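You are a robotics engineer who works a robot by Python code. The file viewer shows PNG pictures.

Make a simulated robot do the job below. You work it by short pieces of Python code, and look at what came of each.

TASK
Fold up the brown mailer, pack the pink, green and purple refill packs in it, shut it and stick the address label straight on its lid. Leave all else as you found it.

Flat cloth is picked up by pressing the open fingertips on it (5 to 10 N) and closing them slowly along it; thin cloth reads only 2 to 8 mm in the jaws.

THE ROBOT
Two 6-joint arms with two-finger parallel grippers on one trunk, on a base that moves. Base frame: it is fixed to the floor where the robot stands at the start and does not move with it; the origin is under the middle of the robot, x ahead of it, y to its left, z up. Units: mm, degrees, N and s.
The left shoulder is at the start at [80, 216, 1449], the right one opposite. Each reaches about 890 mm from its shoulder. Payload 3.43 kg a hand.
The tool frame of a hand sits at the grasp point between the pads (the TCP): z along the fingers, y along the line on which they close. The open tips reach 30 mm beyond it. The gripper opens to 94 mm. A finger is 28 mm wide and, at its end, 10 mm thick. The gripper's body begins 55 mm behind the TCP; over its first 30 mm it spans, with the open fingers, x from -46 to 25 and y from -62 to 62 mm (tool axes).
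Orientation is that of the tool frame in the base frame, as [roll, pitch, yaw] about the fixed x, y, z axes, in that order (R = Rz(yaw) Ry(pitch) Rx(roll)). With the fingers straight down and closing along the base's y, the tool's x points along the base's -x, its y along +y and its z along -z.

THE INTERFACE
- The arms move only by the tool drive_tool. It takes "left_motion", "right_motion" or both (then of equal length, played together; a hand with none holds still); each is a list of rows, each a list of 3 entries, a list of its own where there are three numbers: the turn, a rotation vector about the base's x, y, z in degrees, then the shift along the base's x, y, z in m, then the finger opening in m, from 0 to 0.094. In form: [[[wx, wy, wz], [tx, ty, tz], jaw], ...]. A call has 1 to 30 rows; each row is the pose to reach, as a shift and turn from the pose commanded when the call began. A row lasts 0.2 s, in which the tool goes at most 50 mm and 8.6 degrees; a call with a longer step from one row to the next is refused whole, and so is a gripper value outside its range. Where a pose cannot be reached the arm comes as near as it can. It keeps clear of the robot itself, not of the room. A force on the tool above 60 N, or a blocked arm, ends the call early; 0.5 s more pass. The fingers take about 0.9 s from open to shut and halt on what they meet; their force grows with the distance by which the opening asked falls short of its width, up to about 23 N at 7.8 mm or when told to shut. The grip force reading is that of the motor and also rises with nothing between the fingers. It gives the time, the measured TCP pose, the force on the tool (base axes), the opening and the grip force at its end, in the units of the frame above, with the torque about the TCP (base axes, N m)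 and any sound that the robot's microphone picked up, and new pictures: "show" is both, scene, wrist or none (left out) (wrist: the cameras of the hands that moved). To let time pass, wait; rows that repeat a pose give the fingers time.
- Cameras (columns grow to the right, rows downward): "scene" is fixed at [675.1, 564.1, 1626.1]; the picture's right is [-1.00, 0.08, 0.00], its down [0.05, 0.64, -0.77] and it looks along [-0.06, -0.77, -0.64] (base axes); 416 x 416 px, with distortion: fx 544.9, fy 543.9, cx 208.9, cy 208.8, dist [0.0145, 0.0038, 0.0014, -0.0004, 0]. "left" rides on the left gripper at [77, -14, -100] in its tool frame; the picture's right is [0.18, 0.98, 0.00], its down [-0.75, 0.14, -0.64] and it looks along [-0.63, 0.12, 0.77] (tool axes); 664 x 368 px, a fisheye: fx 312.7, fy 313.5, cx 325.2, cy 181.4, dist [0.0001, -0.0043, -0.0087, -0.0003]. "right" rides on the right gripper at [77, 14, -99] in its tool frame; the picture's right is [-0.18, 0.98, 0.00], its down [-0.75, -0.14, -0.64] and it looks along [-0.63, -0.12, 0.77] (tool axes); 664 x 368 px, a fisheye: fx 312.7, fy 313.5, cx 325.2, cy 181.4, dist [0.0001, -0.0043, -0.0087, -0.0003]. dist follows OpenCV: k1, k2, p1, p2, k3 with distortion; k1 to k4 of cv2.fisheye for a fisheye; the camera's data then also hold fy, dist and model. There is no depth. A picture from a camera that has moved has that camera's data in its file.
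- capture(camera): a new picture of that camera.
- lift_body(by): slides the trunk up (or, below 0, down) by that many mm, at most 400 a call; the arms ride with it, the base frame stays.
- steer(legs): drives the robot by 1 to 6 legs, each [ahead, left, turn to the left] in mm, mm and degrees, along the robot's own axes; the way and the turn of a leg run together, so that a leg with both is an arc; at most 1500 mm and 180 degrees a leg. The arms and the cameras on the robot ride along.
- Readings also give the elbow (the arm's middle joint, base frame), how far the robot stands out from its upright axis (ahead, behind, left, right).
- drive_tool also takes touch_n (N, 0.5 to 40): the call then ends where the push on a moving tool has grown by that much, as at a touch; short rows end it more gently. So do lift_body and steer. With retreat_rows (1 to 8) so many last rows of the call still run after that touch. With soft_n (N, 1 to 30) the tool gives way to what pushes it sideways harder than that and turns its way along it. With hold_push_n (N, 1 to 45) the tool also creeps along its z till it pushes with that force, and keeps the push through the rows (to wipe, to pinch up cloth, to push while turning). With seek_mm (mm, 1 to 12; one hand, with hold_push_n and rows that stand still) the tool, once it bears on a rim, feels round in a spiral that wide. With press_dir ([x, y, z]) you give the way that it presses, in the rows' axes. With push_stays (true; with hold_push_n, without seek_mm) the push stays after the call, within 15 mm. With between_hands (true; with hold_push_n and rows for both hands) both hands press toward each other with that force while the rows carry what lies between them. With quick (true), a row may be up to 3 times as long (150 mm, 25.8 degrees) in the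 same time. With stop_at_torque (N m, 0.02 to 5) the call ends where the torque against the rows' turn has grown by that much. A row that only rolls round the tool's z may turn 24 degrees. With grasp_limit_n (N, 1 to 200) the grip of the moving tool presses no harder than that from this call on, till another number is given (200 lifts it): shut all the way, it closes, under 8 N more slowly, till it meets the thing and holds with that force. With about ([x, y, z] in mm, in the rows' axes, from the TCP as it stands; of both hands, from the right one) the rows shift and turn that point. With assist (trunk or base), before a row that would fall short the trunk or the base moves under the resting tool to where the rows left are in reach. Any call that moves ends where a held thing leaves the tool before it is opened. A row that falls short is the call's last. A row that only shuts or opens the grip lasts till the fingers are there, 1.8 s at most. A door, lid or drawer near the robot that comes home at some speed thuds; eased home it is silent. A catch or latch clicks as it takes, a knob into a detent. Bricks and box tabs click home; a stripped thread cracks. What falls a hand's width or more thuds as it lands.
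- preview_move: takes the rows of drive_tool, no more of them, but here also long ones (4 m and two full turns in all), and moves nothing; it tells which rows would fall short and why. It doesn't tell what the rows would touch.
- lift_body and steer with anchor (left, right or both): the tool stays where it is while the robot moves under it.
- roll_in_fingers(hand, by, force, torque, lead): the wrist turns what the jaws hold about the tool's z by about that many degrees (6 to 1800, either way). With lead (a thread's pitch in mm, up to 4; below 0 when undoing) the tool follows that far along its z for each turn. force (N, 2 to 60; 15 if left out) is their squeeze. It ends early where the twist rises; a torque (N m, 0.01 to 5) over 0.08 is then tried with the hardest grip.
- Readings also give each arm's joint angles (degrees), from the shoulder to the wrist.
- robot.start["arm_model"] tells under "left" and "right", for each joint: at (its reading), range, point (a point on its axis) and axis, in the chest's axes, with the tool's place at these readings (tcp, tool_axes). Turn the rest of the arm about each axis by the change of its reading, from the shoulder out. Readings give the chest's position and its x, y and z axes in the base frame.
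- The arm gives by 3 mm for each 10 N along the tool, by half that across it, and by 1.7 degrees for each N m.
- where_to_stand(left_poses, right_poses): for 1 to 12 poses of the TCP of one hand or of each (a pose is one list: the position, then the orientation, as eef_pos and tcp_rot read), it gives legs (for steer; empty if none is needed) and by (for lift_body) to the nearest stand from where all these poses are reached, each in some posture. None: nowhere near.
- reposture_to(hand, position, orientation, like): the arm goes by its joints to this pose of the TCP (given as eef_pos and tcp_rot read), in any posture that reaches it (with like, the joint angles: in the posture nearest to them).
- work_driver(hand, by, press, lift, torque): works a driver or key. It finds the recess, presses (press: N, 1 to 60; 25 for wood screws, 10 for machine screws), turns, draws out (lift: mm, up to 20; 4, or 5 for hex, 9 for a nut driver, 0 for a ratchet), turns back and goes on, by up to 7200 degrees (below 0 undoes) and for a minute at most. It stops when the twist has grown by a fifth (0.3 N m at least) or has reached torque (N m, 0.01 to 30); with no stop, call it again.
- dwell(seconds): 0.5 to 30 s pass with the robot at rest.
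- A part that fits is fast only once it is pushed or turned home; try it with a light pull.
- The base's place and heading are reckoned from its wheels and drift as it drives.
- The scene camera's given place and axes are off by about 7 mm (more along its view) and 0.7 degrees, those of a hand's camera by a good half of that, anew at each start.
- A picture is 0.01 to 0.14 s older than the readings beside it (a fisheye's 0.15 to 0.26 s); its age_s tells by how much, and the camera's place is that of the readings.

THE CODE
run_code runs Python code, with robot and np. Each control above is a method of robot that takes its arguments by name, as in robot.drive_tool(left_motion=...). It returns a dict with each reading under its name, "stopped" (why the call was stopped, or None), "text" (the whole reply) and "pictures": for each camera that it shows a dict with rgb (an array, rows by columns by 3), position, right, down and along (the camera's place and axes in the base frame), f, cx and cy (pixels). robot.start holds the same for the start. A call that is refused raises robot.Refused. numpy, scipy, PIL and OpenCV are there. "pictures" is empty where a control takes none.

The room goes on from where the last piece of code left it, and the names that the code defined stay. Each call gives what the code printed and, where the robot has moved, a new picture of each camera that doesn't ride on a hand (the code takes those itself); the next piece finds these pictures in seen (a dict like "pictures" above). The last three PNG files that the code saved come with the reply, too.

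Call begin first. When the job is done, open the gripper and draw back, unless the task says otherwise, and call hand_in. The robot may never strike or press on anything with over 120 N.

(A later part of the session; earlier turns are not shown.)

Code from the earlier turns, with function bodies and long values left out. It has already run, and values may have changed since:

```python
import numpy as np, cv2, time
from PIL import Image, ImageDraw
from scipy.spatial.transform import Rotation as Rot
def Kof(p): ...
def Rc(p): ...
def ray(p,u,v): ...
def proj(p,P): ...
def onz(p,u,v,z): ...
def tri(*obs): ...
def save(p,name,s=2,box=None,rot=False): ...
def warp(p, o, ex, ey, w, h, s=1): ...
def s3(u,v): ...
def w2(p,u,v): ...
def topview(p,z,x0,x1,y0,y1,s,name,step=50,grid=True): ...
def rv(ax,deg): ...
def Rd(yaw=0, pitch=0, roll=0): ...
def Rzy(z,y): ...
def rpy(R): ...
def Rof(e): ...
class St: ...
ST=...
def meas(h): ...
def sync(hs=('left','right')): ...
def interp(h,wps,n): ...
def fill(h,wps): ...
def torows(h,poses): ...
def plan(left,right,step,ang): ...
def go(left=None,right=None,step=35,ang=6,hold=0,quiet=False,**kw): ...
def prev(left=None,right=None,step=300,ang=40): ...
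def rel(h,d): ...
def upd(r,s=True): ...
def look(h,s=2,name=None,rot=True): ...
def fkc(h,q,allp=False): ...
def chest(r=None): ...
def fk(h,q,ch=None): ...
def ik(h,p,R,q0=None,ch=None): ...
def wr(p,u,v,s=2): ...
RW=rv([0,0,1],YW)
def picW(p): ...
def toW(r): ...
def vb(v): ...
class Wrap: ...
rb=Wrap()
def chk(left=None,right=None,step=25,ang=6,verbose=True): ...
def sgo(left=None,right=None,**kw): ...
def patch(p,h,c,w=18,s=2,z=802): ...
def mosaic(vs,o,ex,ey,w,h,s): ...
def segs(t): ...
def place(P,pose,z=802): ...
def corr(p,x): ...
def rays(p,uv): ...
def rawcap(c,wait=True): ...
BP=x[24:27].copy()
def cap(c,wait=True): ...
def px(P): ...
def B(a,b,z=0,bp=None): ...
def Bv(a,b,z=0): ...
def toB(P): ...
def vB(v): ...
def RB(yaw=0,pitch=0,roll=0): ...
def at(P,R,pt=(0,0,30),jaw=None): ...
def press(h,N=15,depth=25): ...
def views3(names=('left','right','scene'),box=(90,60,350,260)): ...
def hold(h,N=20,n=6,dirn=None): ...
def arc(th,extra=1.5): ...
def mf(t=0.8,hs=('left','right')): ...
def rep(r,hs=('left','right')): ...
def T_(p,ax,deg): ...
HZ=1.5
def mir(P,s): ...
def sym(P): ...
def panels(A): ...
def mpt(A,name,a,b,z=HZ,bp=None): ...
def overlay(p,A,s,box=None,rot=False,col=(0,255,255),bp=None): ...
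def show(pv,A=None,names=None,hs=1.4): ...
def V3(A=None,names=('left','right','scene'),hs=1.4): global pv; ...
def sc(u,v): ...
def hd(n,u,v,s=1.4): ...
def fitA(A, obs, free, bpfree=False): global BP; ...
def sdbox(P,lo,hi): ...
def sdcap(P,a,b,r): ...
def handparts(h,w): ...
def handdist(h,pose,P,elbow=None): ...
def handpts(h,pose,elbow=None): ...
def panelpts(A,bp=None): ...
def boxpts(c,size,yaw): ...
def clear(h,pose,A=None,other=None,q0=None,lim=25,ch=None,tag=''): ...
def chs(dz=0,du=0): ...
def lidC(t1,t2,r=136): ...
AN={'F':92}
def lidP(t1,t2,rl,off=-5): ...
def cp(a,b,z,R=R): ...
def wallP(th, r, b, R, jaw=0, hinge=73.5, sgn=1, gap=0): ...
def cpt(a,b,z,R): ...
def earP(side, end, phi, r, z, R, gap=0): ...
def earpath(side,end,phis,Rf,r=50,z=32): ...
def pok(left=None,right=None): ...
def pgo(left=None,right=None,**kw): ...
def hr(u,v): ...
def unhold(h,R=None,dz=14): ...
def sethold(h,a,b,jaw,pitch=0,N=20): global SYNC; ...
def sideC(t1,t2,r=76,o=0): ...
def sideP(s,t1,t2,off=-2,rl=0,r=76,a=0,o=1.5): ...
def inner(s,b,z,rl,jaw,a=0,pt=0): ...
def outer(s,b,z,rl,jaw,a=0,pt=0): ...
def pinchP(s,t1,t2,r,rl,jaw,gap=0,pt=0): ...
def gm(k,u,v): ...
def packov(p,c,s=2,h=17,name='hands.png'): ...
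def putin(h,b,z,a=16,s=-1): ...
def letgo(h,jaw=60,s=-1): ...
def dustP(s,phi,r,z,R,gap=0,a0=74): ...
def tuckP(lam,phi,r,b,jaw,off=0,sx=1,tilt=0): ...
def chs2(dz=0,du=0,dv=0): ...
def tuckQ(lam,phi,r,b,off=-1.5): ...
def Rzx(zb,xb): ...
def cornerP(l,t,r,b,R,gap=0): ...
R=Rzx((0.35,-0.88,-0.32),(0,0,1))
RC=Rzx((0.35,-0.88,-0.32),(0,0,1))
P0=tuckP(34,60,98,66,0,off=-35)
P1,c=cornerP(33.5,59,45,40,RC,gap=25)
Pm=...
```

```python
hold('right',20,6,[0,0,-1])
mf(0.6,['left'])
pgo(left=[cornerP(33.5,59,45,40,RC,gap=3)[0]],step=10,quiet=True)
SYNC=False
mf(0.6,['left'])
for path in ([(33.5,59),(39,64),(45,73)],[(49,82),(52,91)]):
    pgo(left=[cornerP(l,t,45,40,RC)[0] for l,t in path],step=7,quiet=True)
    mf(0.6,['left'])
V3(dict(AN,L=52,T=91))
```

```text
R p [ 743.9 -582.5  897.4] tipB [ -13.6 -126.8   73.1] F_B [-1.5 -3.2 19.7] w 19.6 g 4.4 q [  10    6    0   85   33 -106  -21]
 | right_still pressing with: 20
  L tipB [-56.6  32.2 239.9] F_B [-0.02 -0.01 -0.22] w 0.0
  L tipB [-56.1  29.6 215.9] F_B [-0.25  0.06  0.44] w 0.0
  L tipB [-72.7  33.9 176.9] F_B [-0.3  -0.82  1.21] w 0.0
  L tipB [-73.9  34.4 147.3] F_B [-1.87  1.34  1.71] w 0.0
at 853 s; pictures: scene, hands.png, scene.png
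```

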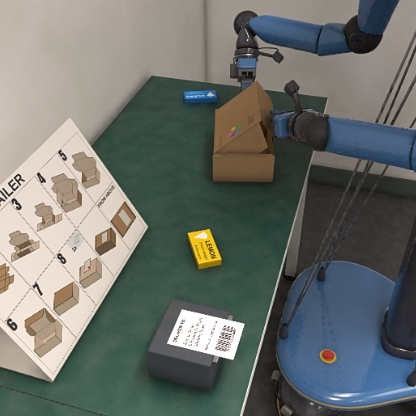

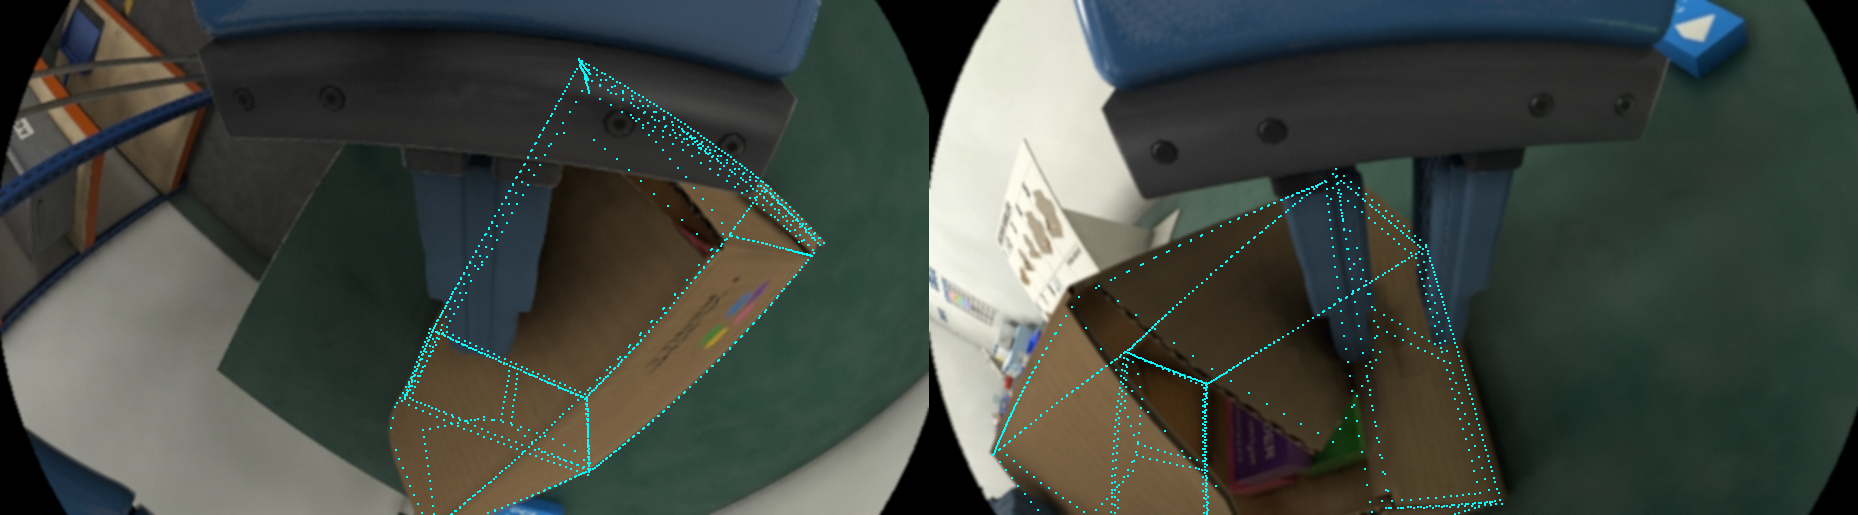

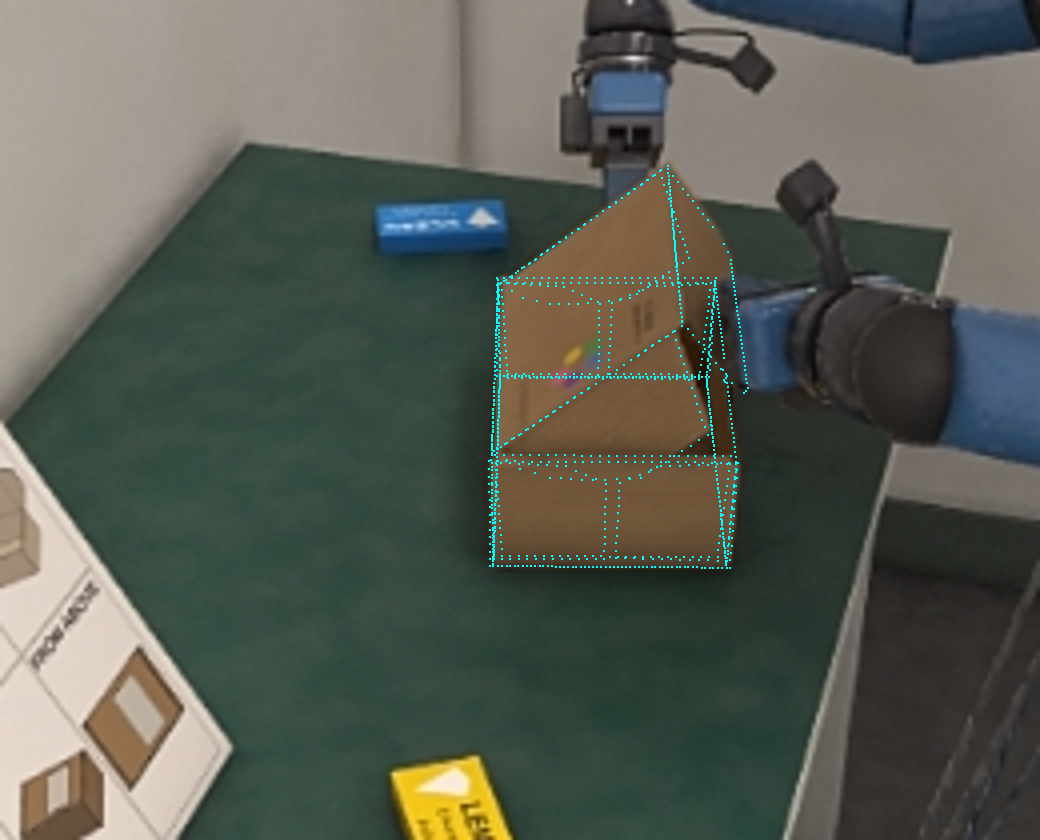

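```python
for path in ([(54,98),(56,104)],[(58,108),(60.5,110)]):
    pgo(left=[cornerP(l,t,45,40,RC)[0] for l,t in path],step=5,quiet=True)
    mf(0.6)
print(tuckQ(60.5,110,72,0))
V3(dict(AN,L=60.5,T=110))
```

```text
L tipB [-67.2  34.9 133.3] F_B [-2.99 -1.06  2.41] w 0.0
  R tipB [ -13.5 -126.8   73.1] F_B [-0.77 -2.88 19.03] w 19.7
  L tipB [-66.   34.  121.5] F_B [-3.7   1.8   2.58] w 0.0
  R tipB [ -13.5 -126.7   73.2] F_B [-0.26 -3.2  18.38] w 19.5
(array([-64.07,   0.  ,  81.1 ]), array([-0.98, -0.  ,  0.17]))
at 857 s; pictures: scene, hands.png, scene.png
```

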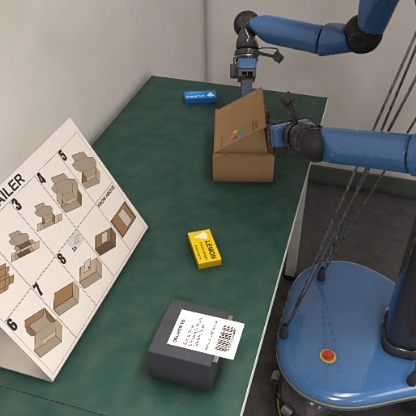

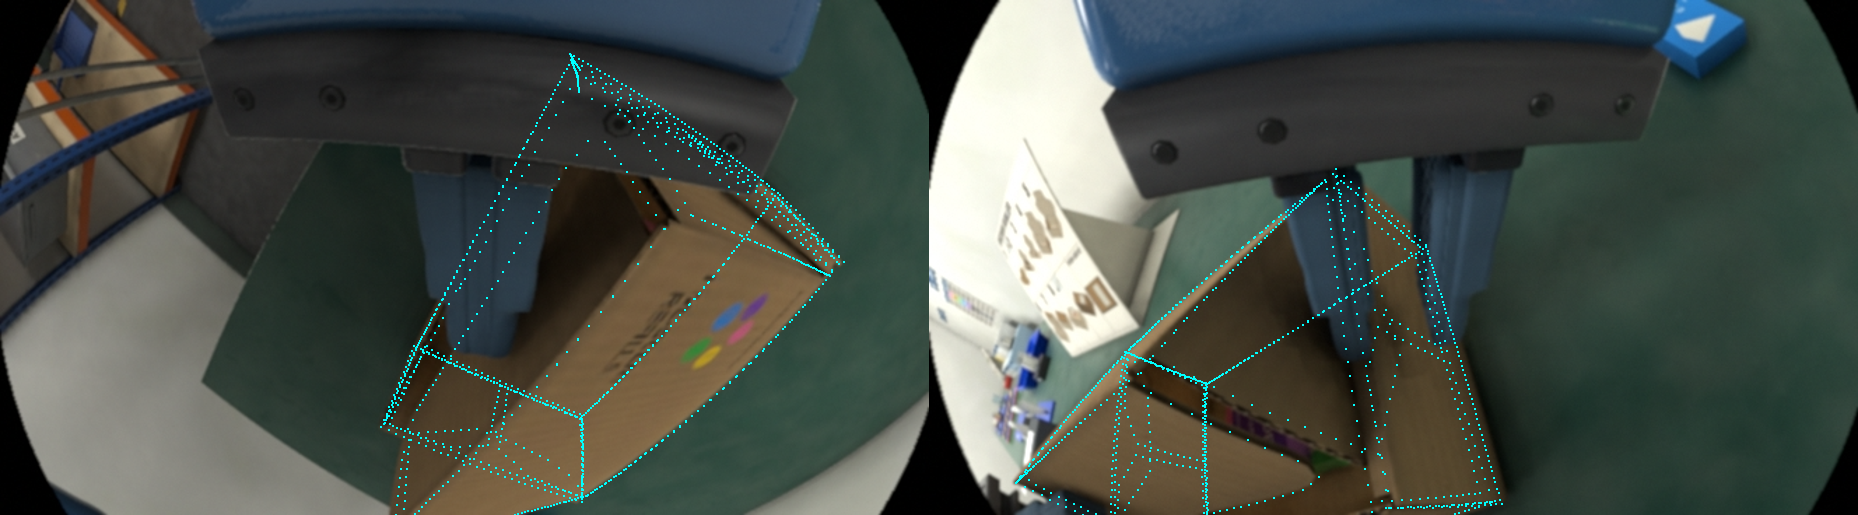

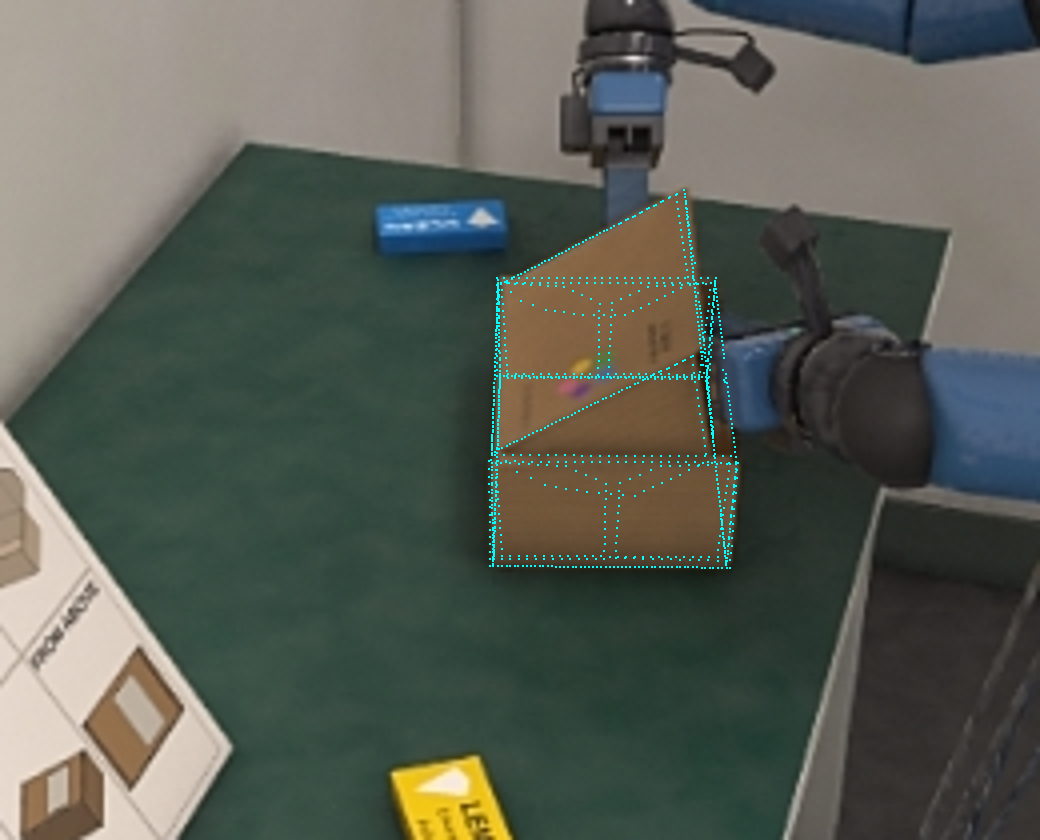

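```python
for l,t in [(70,103)]:
    print(tuckQ(l,t,72,0)[0]); clear('left',cornerP(l,t,45,40,RC)[0],dict(AN,L=l,T=t),lim=20)
for path in ([(63,108.5),(66,106)],[(68,104.5),(70,103)]):
    pgo(left=[cornerP(l,t,45,40,RC)[0] for l,t in path],step=4,quiet=True,touch_n=10)
    mf(0.6,['left'])
rb.dwell(seconds=1.5)
P=cornerP(70,103,45,40,RC)[0]
for d in (3,6,12):
    go(left=[(P[0]+Bv(-d,0,0),P[1],0)],step=3,quiet=True); mf(0.6,['left'])
V3(dict(AN,L=70,T=101))
```

```text
[-71.11   0.    59.06]
 l q [-27 -32 101  91 -24  80]  zmin 83 f+/F:3 f-/F:3 body/L:14 f-/T:-0 body/T:18 body/Dl:17 body/Sl:18
  L tipB [-72.   34.5 109.2] F_B [-4.18  1.97  2.71] w 0.0
  L tipB [-75.9  34.3  99.1] F_B [-4.91  1.53  2.79] w 0.0
  L tipB [-75.   34.1  98.8] F_B [-2.41 -0.87  1.75] w 0.0
  L tipB [-79.   34.3  99.5] F_B [-0.12  0.25  0.19] w 0.0
  L tipB [-84.3  34.3  97.9] F_B [-0.05  0.31 -0.26] w 0.0
at 866 s; pictures: scene, hands.png, scene.png
```

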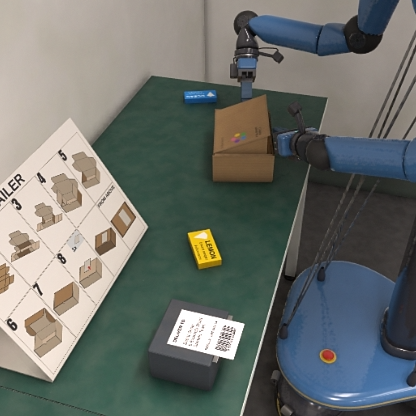

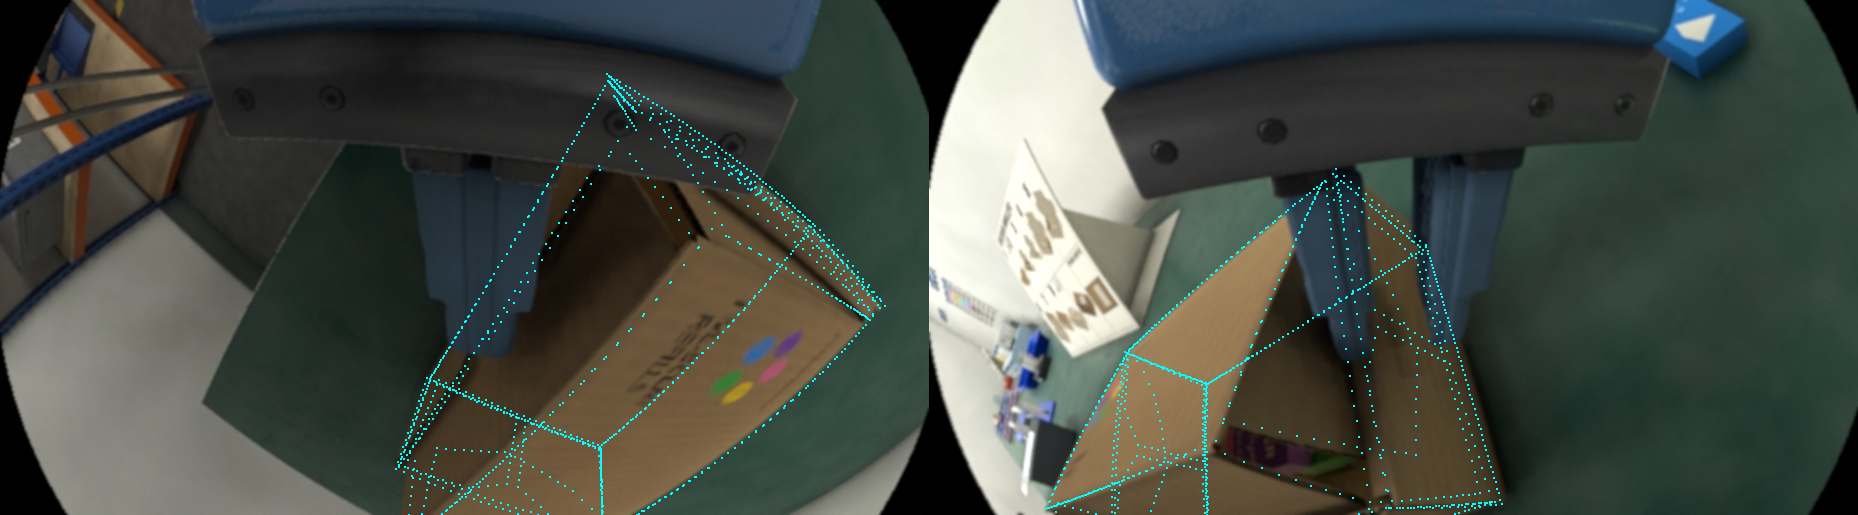

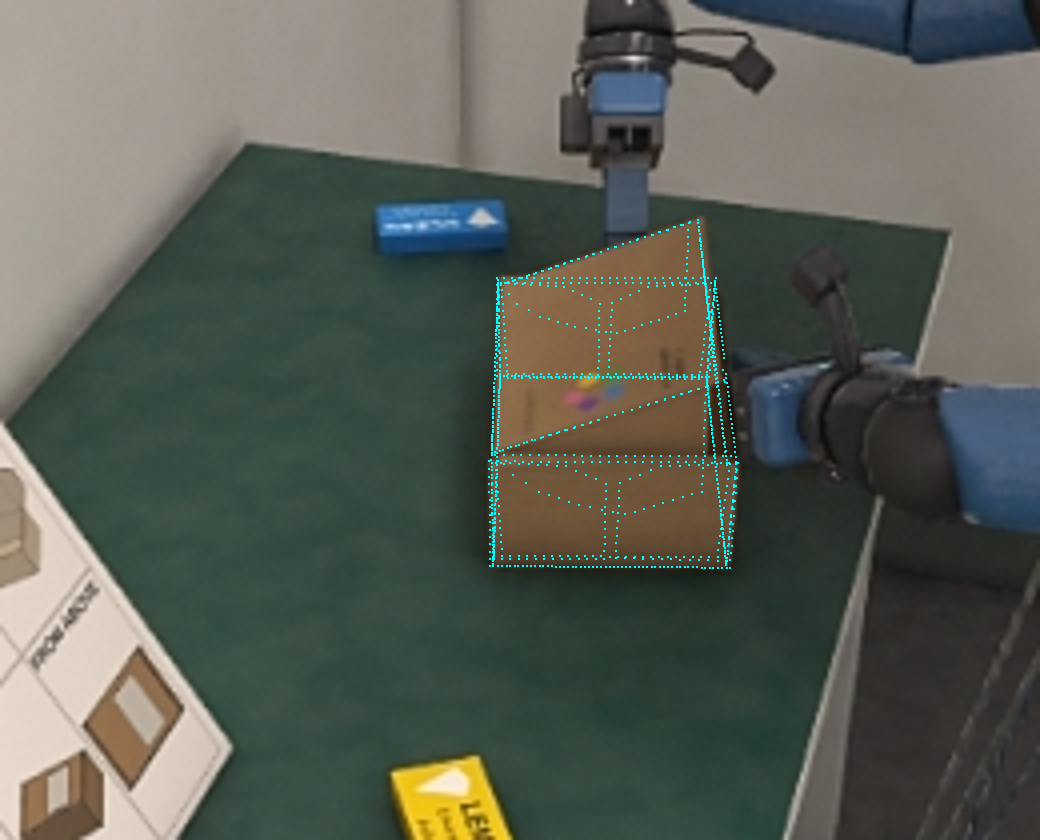

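```python
SYNC=True; sync(['left'])
def lidQ(lam,r,b,off=-1.5):
    M=panels(dict(AN,B=89.5,L=lam,T=90))['L'][0]; q=M@np.array([152+r,b,HZ+off,1]); return q[:3], -M[:3,2]
def cornerQ(q,n,R,jaw=0):
    nW=Bv(*n); cs=[np.array([sx_*12.5,sy_*8.5,28.5]) for sx_ in(-1,1) for sy_ in (-1,1)]
    c=min(cs,key=lambda c:(R@c)@nW)
    return at(B(*q)+1.5*nW,R,tuple(c),jaw)
print(lidQ(70,125,0),lidQ(90,125,0),lidQ(90,143.5,0))
RD=Rzx((0.12,-0.68,-0.72),(0,0,1))
def lidP(l,r=125,b=10,gap=0): return cornerQ(*lidQ(l,r,b,-1.5-gap),RD)
p,R=meas('left')
W1=(p+Bv(-6,0,0)+[0,0,65],R,0)
A70=dict(AN,L=70,T=101)
oth=meas('right')+(19,)
clear('left',W1,A70,other=oth)
clear('left',lidP(70,gap=18),A70,other=oth)
clear('left',lidP(80),dict(AN,L=80,T=95),other=oth)
clear('left',lidP(90),dict(AN,L=90,T=90),other=oth)
print(pok(left=[W1,lidP(70,gap=18),lidP(80),lidP(90)]))
```

```text
(array([-42.37,   0.  , 125.18]), array([ 0.35, -0.  ,  0.94])) (array([-50.8 ,   0.  ,  82.59]), array([ 0.01, -0.  ,  1.  ])) (array([-69.3 ,   0.  ,  82.75]), array([ 0.01, -0.  ,  1.  ]))
 l q [-32 -38 116  68 -20 107]  zmin 148 
 l q [-24 -16 118  29 -68 137]  zmin 141 
 l q [-26 -18 113  29 -61 135]  zmin 104 f+/L:-1 f-/L:2
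 l q [-26 -18 109  30 -58 134]  zmin 82 f+/L:-1 f-/L:0
True
at 866 s; pictures: scene
```

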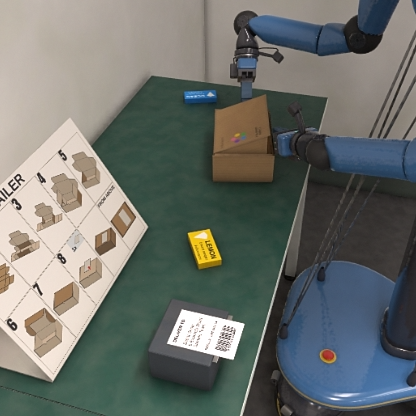

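```python
pgo(left=[W1,lidP(70,gap=18)],step=20,ang=6,quiet=True)
pgo(left=[lidP(70,gap=4)],step=8,quiet=True); SYNC=False
mf(0.6,['left'])
for path in ([70,74,78],[81,84],[86,88]):
    r=go(left=[lidP(l) for l in path],step=4,quiet=True,touch_n=10); print(path, r['stopped']); rep(r,['left'])
    mf(0.6,['left'])
    if r['stopped']: break
V3(dict(AN,L=88,T=91))
```

```text
L tipB [-31.9   2.4 137.6] F_B [-0.25 -0.02 -0.2 ] w 0.0
[70, 74, 78] None
 L p [ 672.3 -431.1  938.5] tipB [-36.5   0.5 116.8] F_B [ 1.4 -0.1  0.9] w 0.0 g 16.2 q [-25 -18   0 113  30 -62 135]
 | right_still pressing with: 20
  L tipB [-36.6   0.5 116.5] F_B [ 0.91 -0.58  1.55] w 0.0
[81, 84] None
 L p [ 670.  -431.8  926.4] tipB [-38.9   0.5 104.7] F_B [ 1.8 -0.1  2.1] w 0.0 g 16.7 q [-26 -18   0 111  30 -60 134]
 | right_still pressing with: 20
  L tipB [-39.1   0.6 104.5] F_B [ 1.29 -0.58  1.46] w 0.0
[86, 88] None
 L p [ 669.6 -431.6  917.4] tipB [-39.2   0.8  95.7] F_B [-0.3 -1.1  1.9] w 0.0 g 15.9 q [-26 -18   0 110  30 -59 133]
 | right_still pressing with: 20
  L tipB [-39.3   0.8  95.7] F_B [-0.45 -0.4   1.86] w 0.0
at 876 s; pictures: scene, hands.png, scene.png
```

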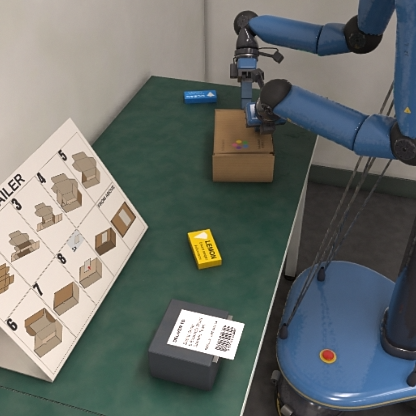

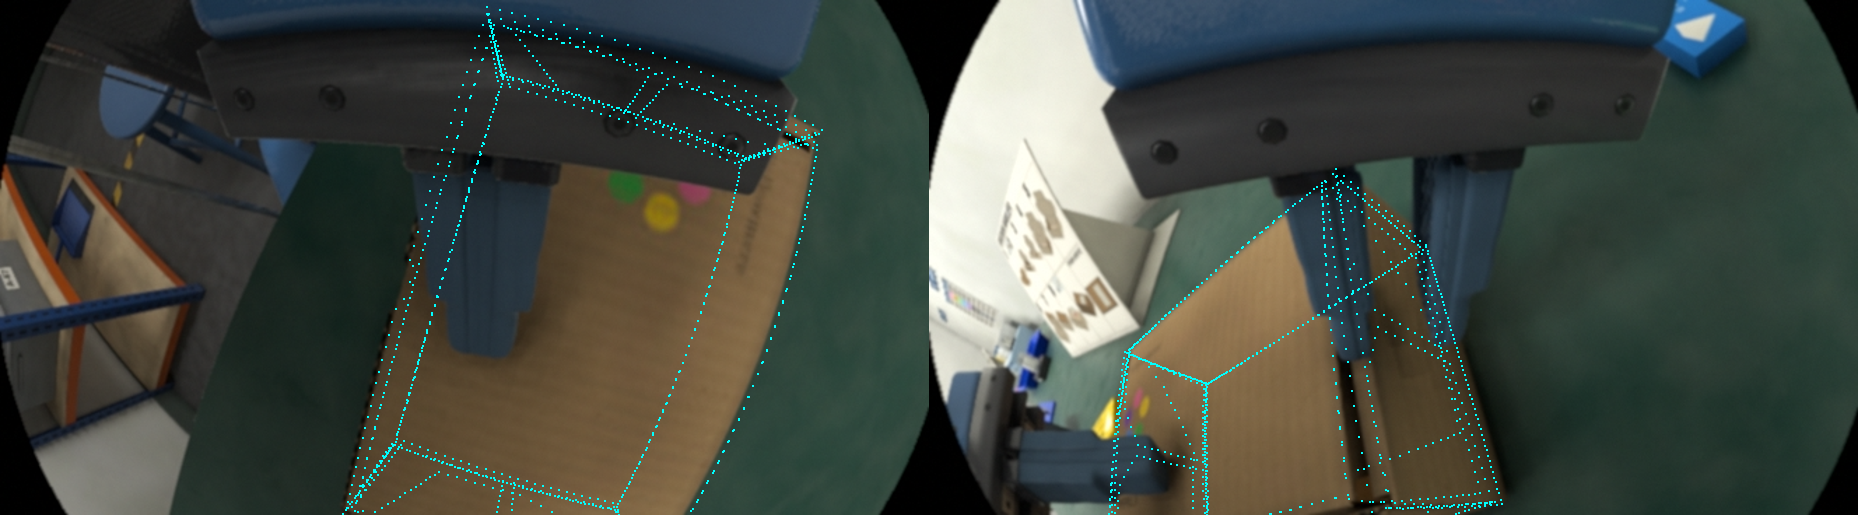

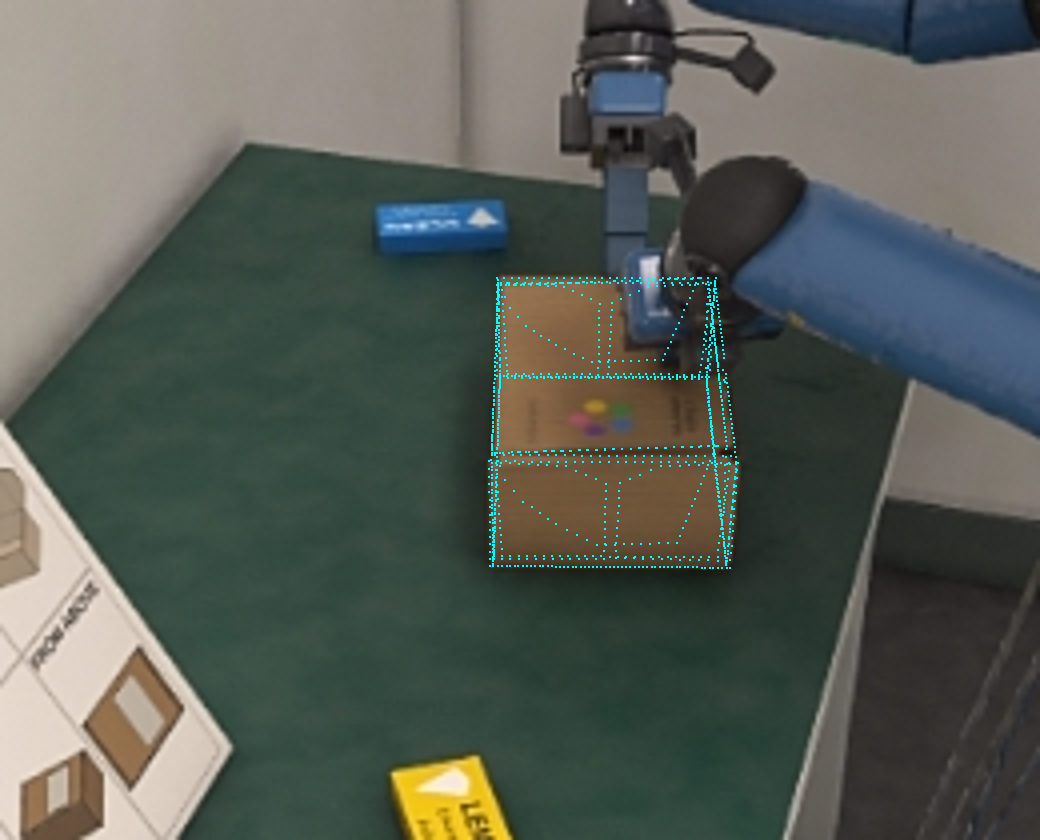

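```python
for l in (89,90,91,92,93):
    r=go(left=[lidP(l)],step=1.2,quiet=True,touch_n=6); 
    print(l, r['stopped'], [x for x in r['text'].split('\n') if 'sound' in x.lower() or 'hear' in x.lower()])
    f=mf(0.6,['left'])
    F=vB(RW.T@np.array(ST.r['left_mean force'])) if False else None
    if r['stopped'] or ST.r['left_mean force'][2]>5: break
V3(dict(AN,L=l,T=89))
```

```text
89 None []
  L tipB [-39.7   1.7  92.2] F_B [-0.15 -0.51  0.86] w 0.0
90 None []
  L tipB [-39.1   1.5  90.5] F_B [-0.1  -0.55  1.11] w 0.0
91 None []
  L tipB [-57.9  -1.8  88.1] F_B [ 0.31 -0.38  0.98] w 0.0
92 None []
  L tipB [-56.5  -2.1  86.9] F_B [ 0.07 -0.02  0.64] w 0.0
93 None []
  L tipB [-56.9  -3.   86.8] F_B [-0.71 -0.54  3.62] w 0.0
at 886 s; pictures: scene, hands.png, scene.png
```

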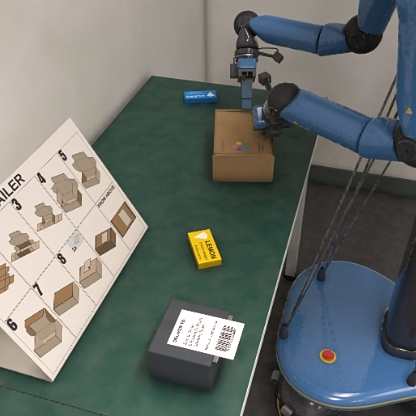

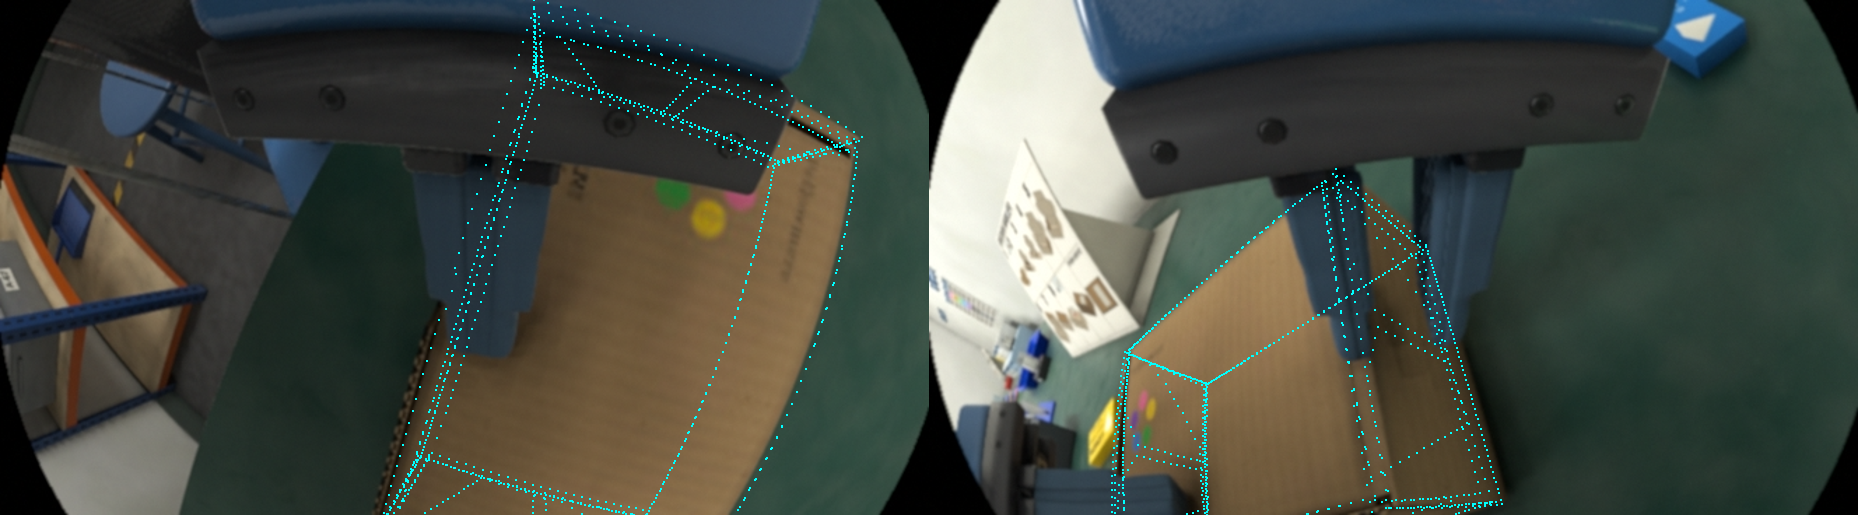

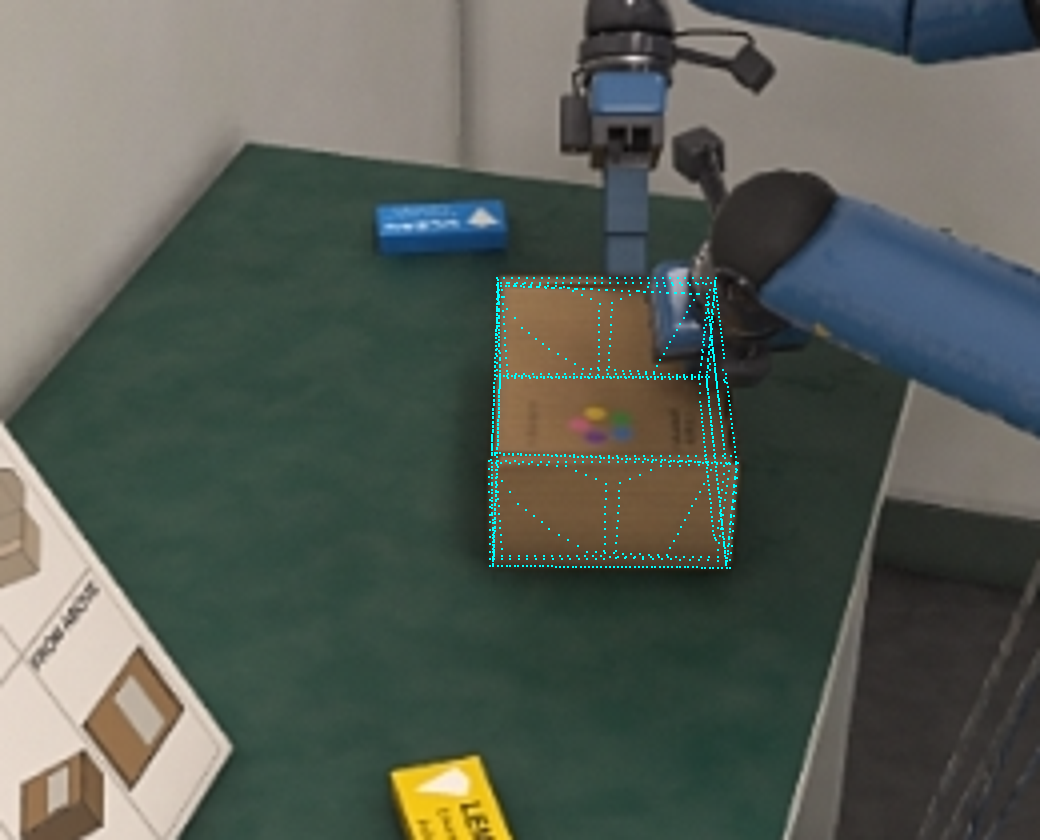

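```python
rb.dwell(seconds=1.5)
SYNC=True; sync(['left'])
p,R=meas('left')
go(left=[(p+[0,0,10],R,0)],step=3,quiet=True); go(left=[(p+[0,0,45],R,0)],step=12,quiet=True)
unhold('right',dz=14)
p,R=meas('right'); pgo(right=[(p+Bv(0,-10,0)+[0,0,15],R,18)],step=10,quiet=True)
rb.dwell(seconds=3)
V3(dict(AN,L=90,T=90))
```

```text
at 895 s; pictures: scene, hands.png, scene.png
```

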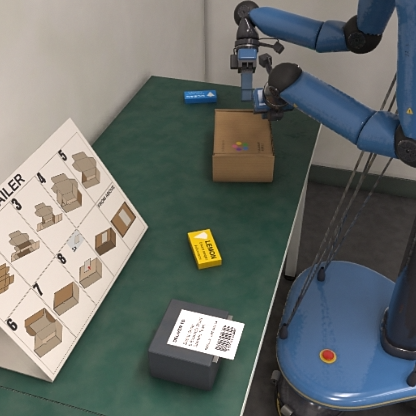

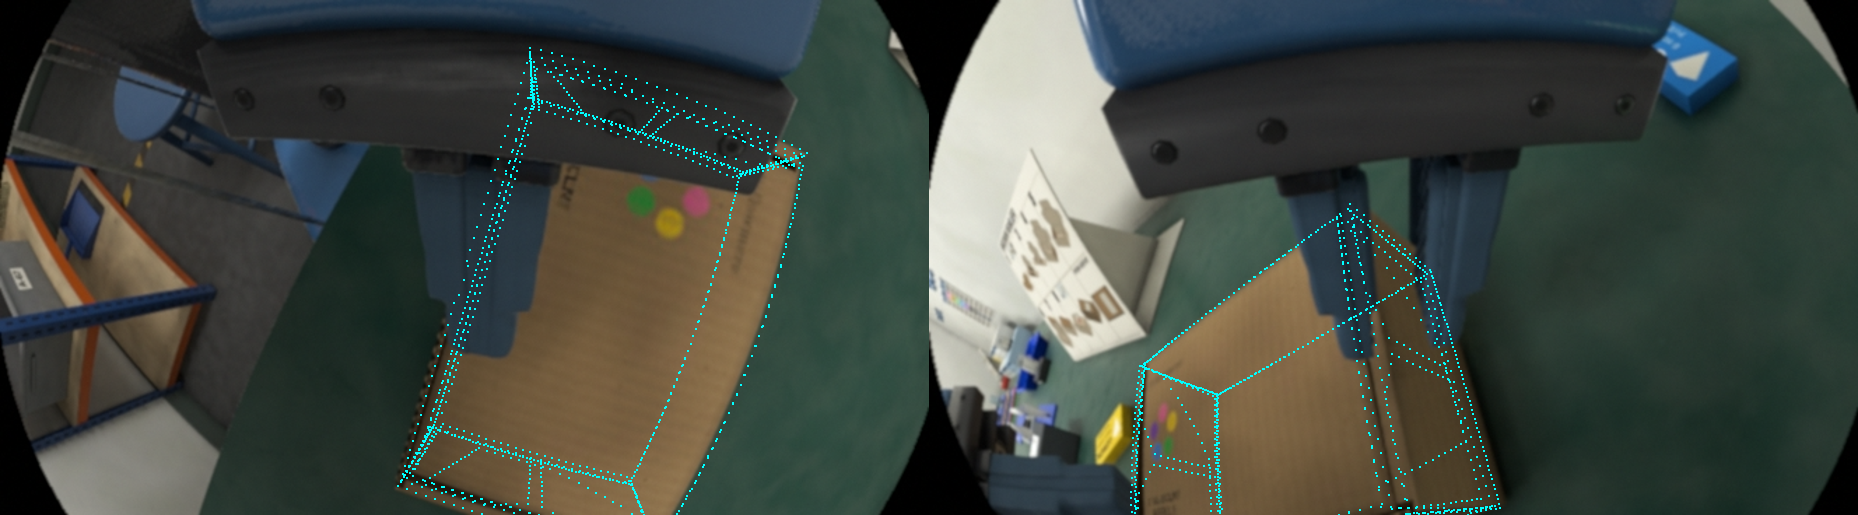

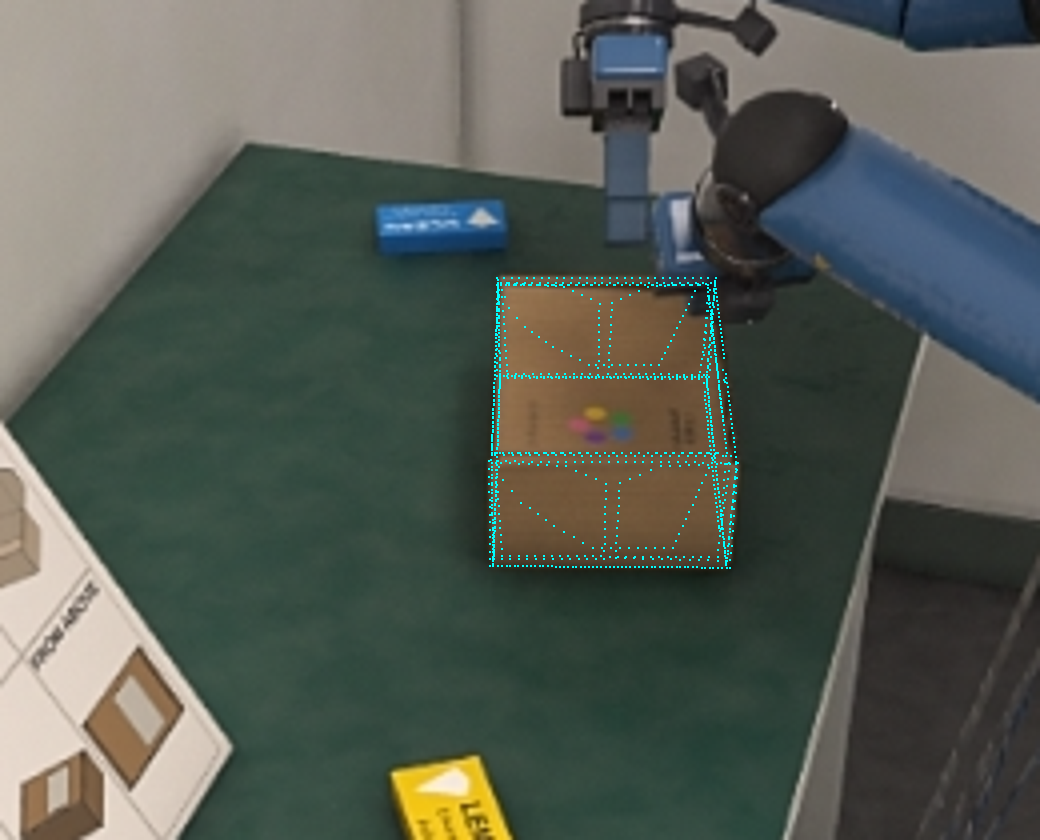

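```python
AN.update(L=91,T=89)
ps=[cap('scene',wait=False) for i in range(4)]
pc=dict(ps[0],rgb=np.mean([p['rgb'].astype(float) for p in ps],0).astype(np.uint8))
im=Image.fromarray(pc['rgb']).crop((135,285,265,400)).resize((1040,920),Image.BICUBIC); im.save('pr.png')
topview(pc,888,520,760,110,330,4,'prtop.png',step=20)
print(pc['position'])
```

```text
[ 416.65  752.14 1613.86]
at 895 s; pictures: pr.png, prtop.png
```

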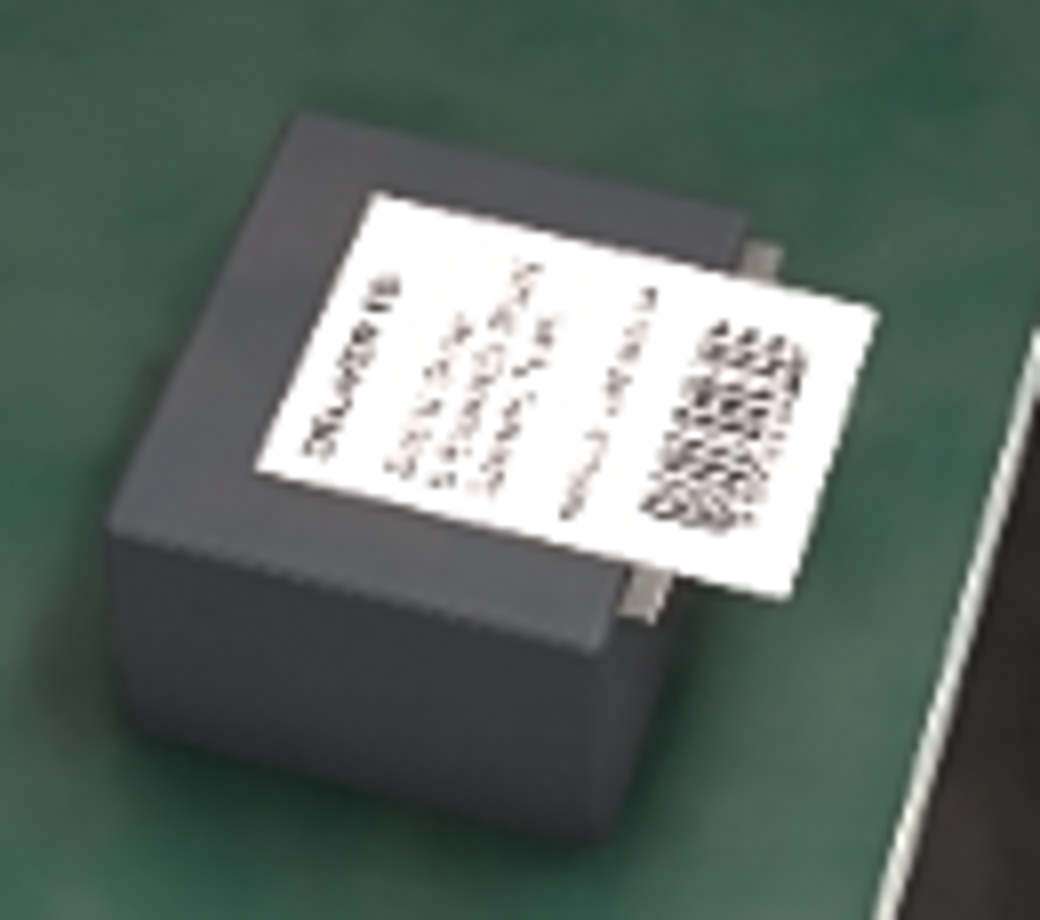

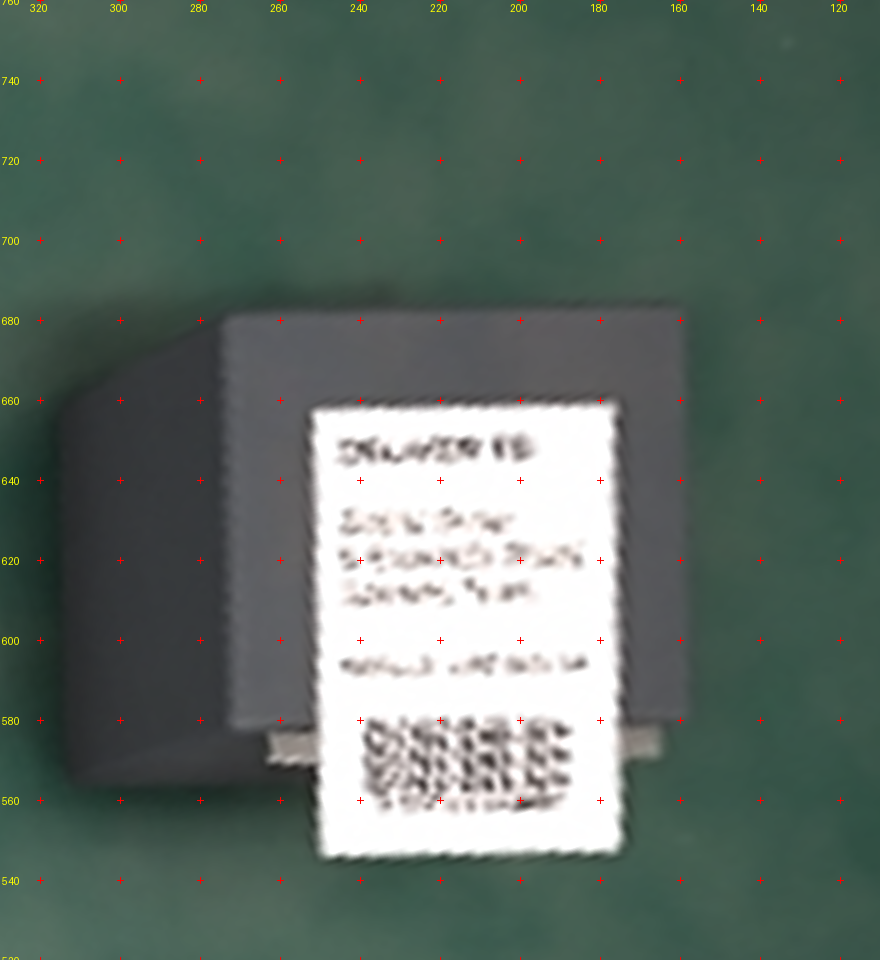

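```python
def labR(yawW,pitch,sx):
    # tool z forward (yaw in W), nose down by pitch; x to the left if sx=1
    y=np.radians(yawW); p=np.radians(pitch)
    z=np.array([np.cos(y)*np.cos(p),np.sin(y)*np.cos(p),-np.sin(p)]); x=sx*np.array([-np.sin(y),np.cos(y),0])
    return np.stack([x,np.cross(z,x),z],1)
for h in ('left','right'):
  for sx in (1,-1):
    for pitch in (0,15,30):
        P=at(B(-42,-18,94),labR(BP[2],pitch,sx),jaw=0)
        clear(h,P,AN,lim=15,tag=f'sx{sx} p{pitch}')
print('--- printer')
for (cu,cv) in ((311,0),(200,0),(120,0),(200,100)):
  ch=(np.array([cu,cv,1447.]),np.eye(3))
  for sx in (1,-1):
    P=at(np.array([562,213,888.]),labR(0,0,sx),jaw=20)
    clear('left',P,AN,lim=0,ch=ch,tag=f'{cu},{cv} sx{sx}')
```

```text
sx1 p0 l q [-77  -2  81 103  87 172] IKERR 95 zmin 44 f-/F:-1 f-/L:4 f-/T:4
sx1 p15 l q [-74  -2  86 114  86 172] IKERR 65 zmin 68 f-/L:4
sx1 p30 l q [-71  -2  91 125  86 172] IKERR 35 zmin 85 f-/L:5
sx-1 p0 l q [-77  -2  81 -77 -87 172] IKERR 95 zmin 44 f+/F:-1 f+/L:4 f+/T:4
sx-1 p15 l q [-74  -2  86 -66 -86 172] IKERR 65 zmin 68 f+/L:4
sx-1 p30 l q [-71  -2  91 -55 -86 172] IKERR 35 zmin 85 f+/L:5
sx1 p0 r q [-19 -29  84 164 -35 -77] IKERR 49 zmin 44 f-/F:-1 f-/L:4 f-/T:4
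sx1 p15 r q [-53 -31  97  82  36  21]  zmin 68 f-/L:4
sx1 p30 r q [-47 -32 108 -55 -33 157]  zmin 85 f-/L:5
sx-1 p0 r q [ -55  -26   81   55   51 -132]  zmin 44 f+/F:-1 f+/L:4 f+/T:4
sx-1 p15 r q [ -53  -31   97   82   36 -159]  zmin 68 f+/L:4
sx-1 p30 r q [-47 -32 108 -55 -33 -23]  zmin 85 f+/L:5
--- printer
311,0 sx1 l q [ 14 -45  82 164 -53 100] IKERR 10 zmin 38 
311,0 sx-1 l q [  2 -44  82  -3  53  92]  zmin 38 
200,0 sx1 l q [  9 -33  83 164 -42 102] IKERR 7 zmin 38 
200,0 sx-1 l q [ -3 -33  82   5  41  86]  zmin 38 
120,0 sx1 l q [  6 -24  79 164 -35 103] IKERR 12 zmin 38 
120,0 sx-1 l q [ -1 -24  79   2  35  88]  zmin 38 
200,100 sx1 l q [ -6 -33  84 164 -39 103] IKERR 69 zmin 38 
200,100 sx-1 l q [-65 -25  80  75  70  39]  zmin 38
at 895 s; pictures: none, as the robot has not moved
```

```python
SYNC=True; sync()
pl,Rl=meas('left'); pr_,Rr=meas('right')
Lw=(np.array([640,-290,1030.]),Rd(0,-30,0),40); Rw=(np.array([720,-600,1030.]),Rd(0,-30,0),40)
print(Rd(0,-30,0).round(2))
clear('left',Lw,AN); clear('right',Rw,AN)
Lw0=(pl+[0,20,60],Rl,0); Rw0=(pr_+[0,0,50],Rr,18)
clear('left',Lw0,AN); clear('right',Rw0,AN)
print(pok(left=[Lw0,Lw],right=[Rw0,Rw]))
for pitch in (5,15):
  P=at(B(-42,-18,94),labR(BP[2],pitch,-1),jaw=0)
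  clear('left',P,AN,q0=np.array([-77,-2,0,81,103,87,87.]),lim=15)
  print(pok(left=[P]))
```

```text
[[ 0.62 -0.78 -0.1 ]
 [-0.65 -0.44 -0.62]
 [ 0.44  0.45 -0.78]]
 l q [   7  -13  127   43 -115  140] IKERR 14 zmin 187 
 r q [ -24    0  112  -42 -115 -124] IKERR 50 zmin 187 
 l q [-25 -20 129  27 -74 141]  zmin 183 
 r q [  11    6   99   35 -115  -14] IKERR 9 zmin 135 
left hand would fall short: row 13 (row 13: joint 5 at its end (1 is at the shoulder); short by 13.0 mm and 3.0 degrees; the last pose is in reach with the trunk moved by 50.0 mm; with assist the robot looks for a place from which the rows are in reach)
right hand would fall short: row 2, 3, 4, 5, 6, 7, 8, 9, 10, 11, 12, 13 (row 2: joint 5 at its end (1 is at the shoulder); short by 16.0 mm and 0.
False
 l q [-79   7  56  97  92  28]  zmin 52 f+/F:1 f+/L:4
left hand would fall short: row 3, 4, 5, 6, 7, 8 (row 3: joint 6 at its end (1 is at the shoulder); short by 5.0 mm and 6.0 degrees; no clear posture reaches the last pose from here; it does with the base -141.0 mm ahead and -141.0 to the left; with assist the robot looks for a place from which the rows are in reach)
False
 l q [-78   2  69 105  89  18]  zmin 68 f+/L:4
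left hand would fall short: row 3, 4, 5, 6, 7 (row 3: joint 6 at its end (1 is at the shoulder); short by 5.0 mm and 5.0 degrees; no clear posture reaches the last pose from here; it does with the base -141.0 mm ahead and -141.0 to the left; with assist the robot looks for a place from which the rows are in reach)
False
at 895 s; pictures: scene
```

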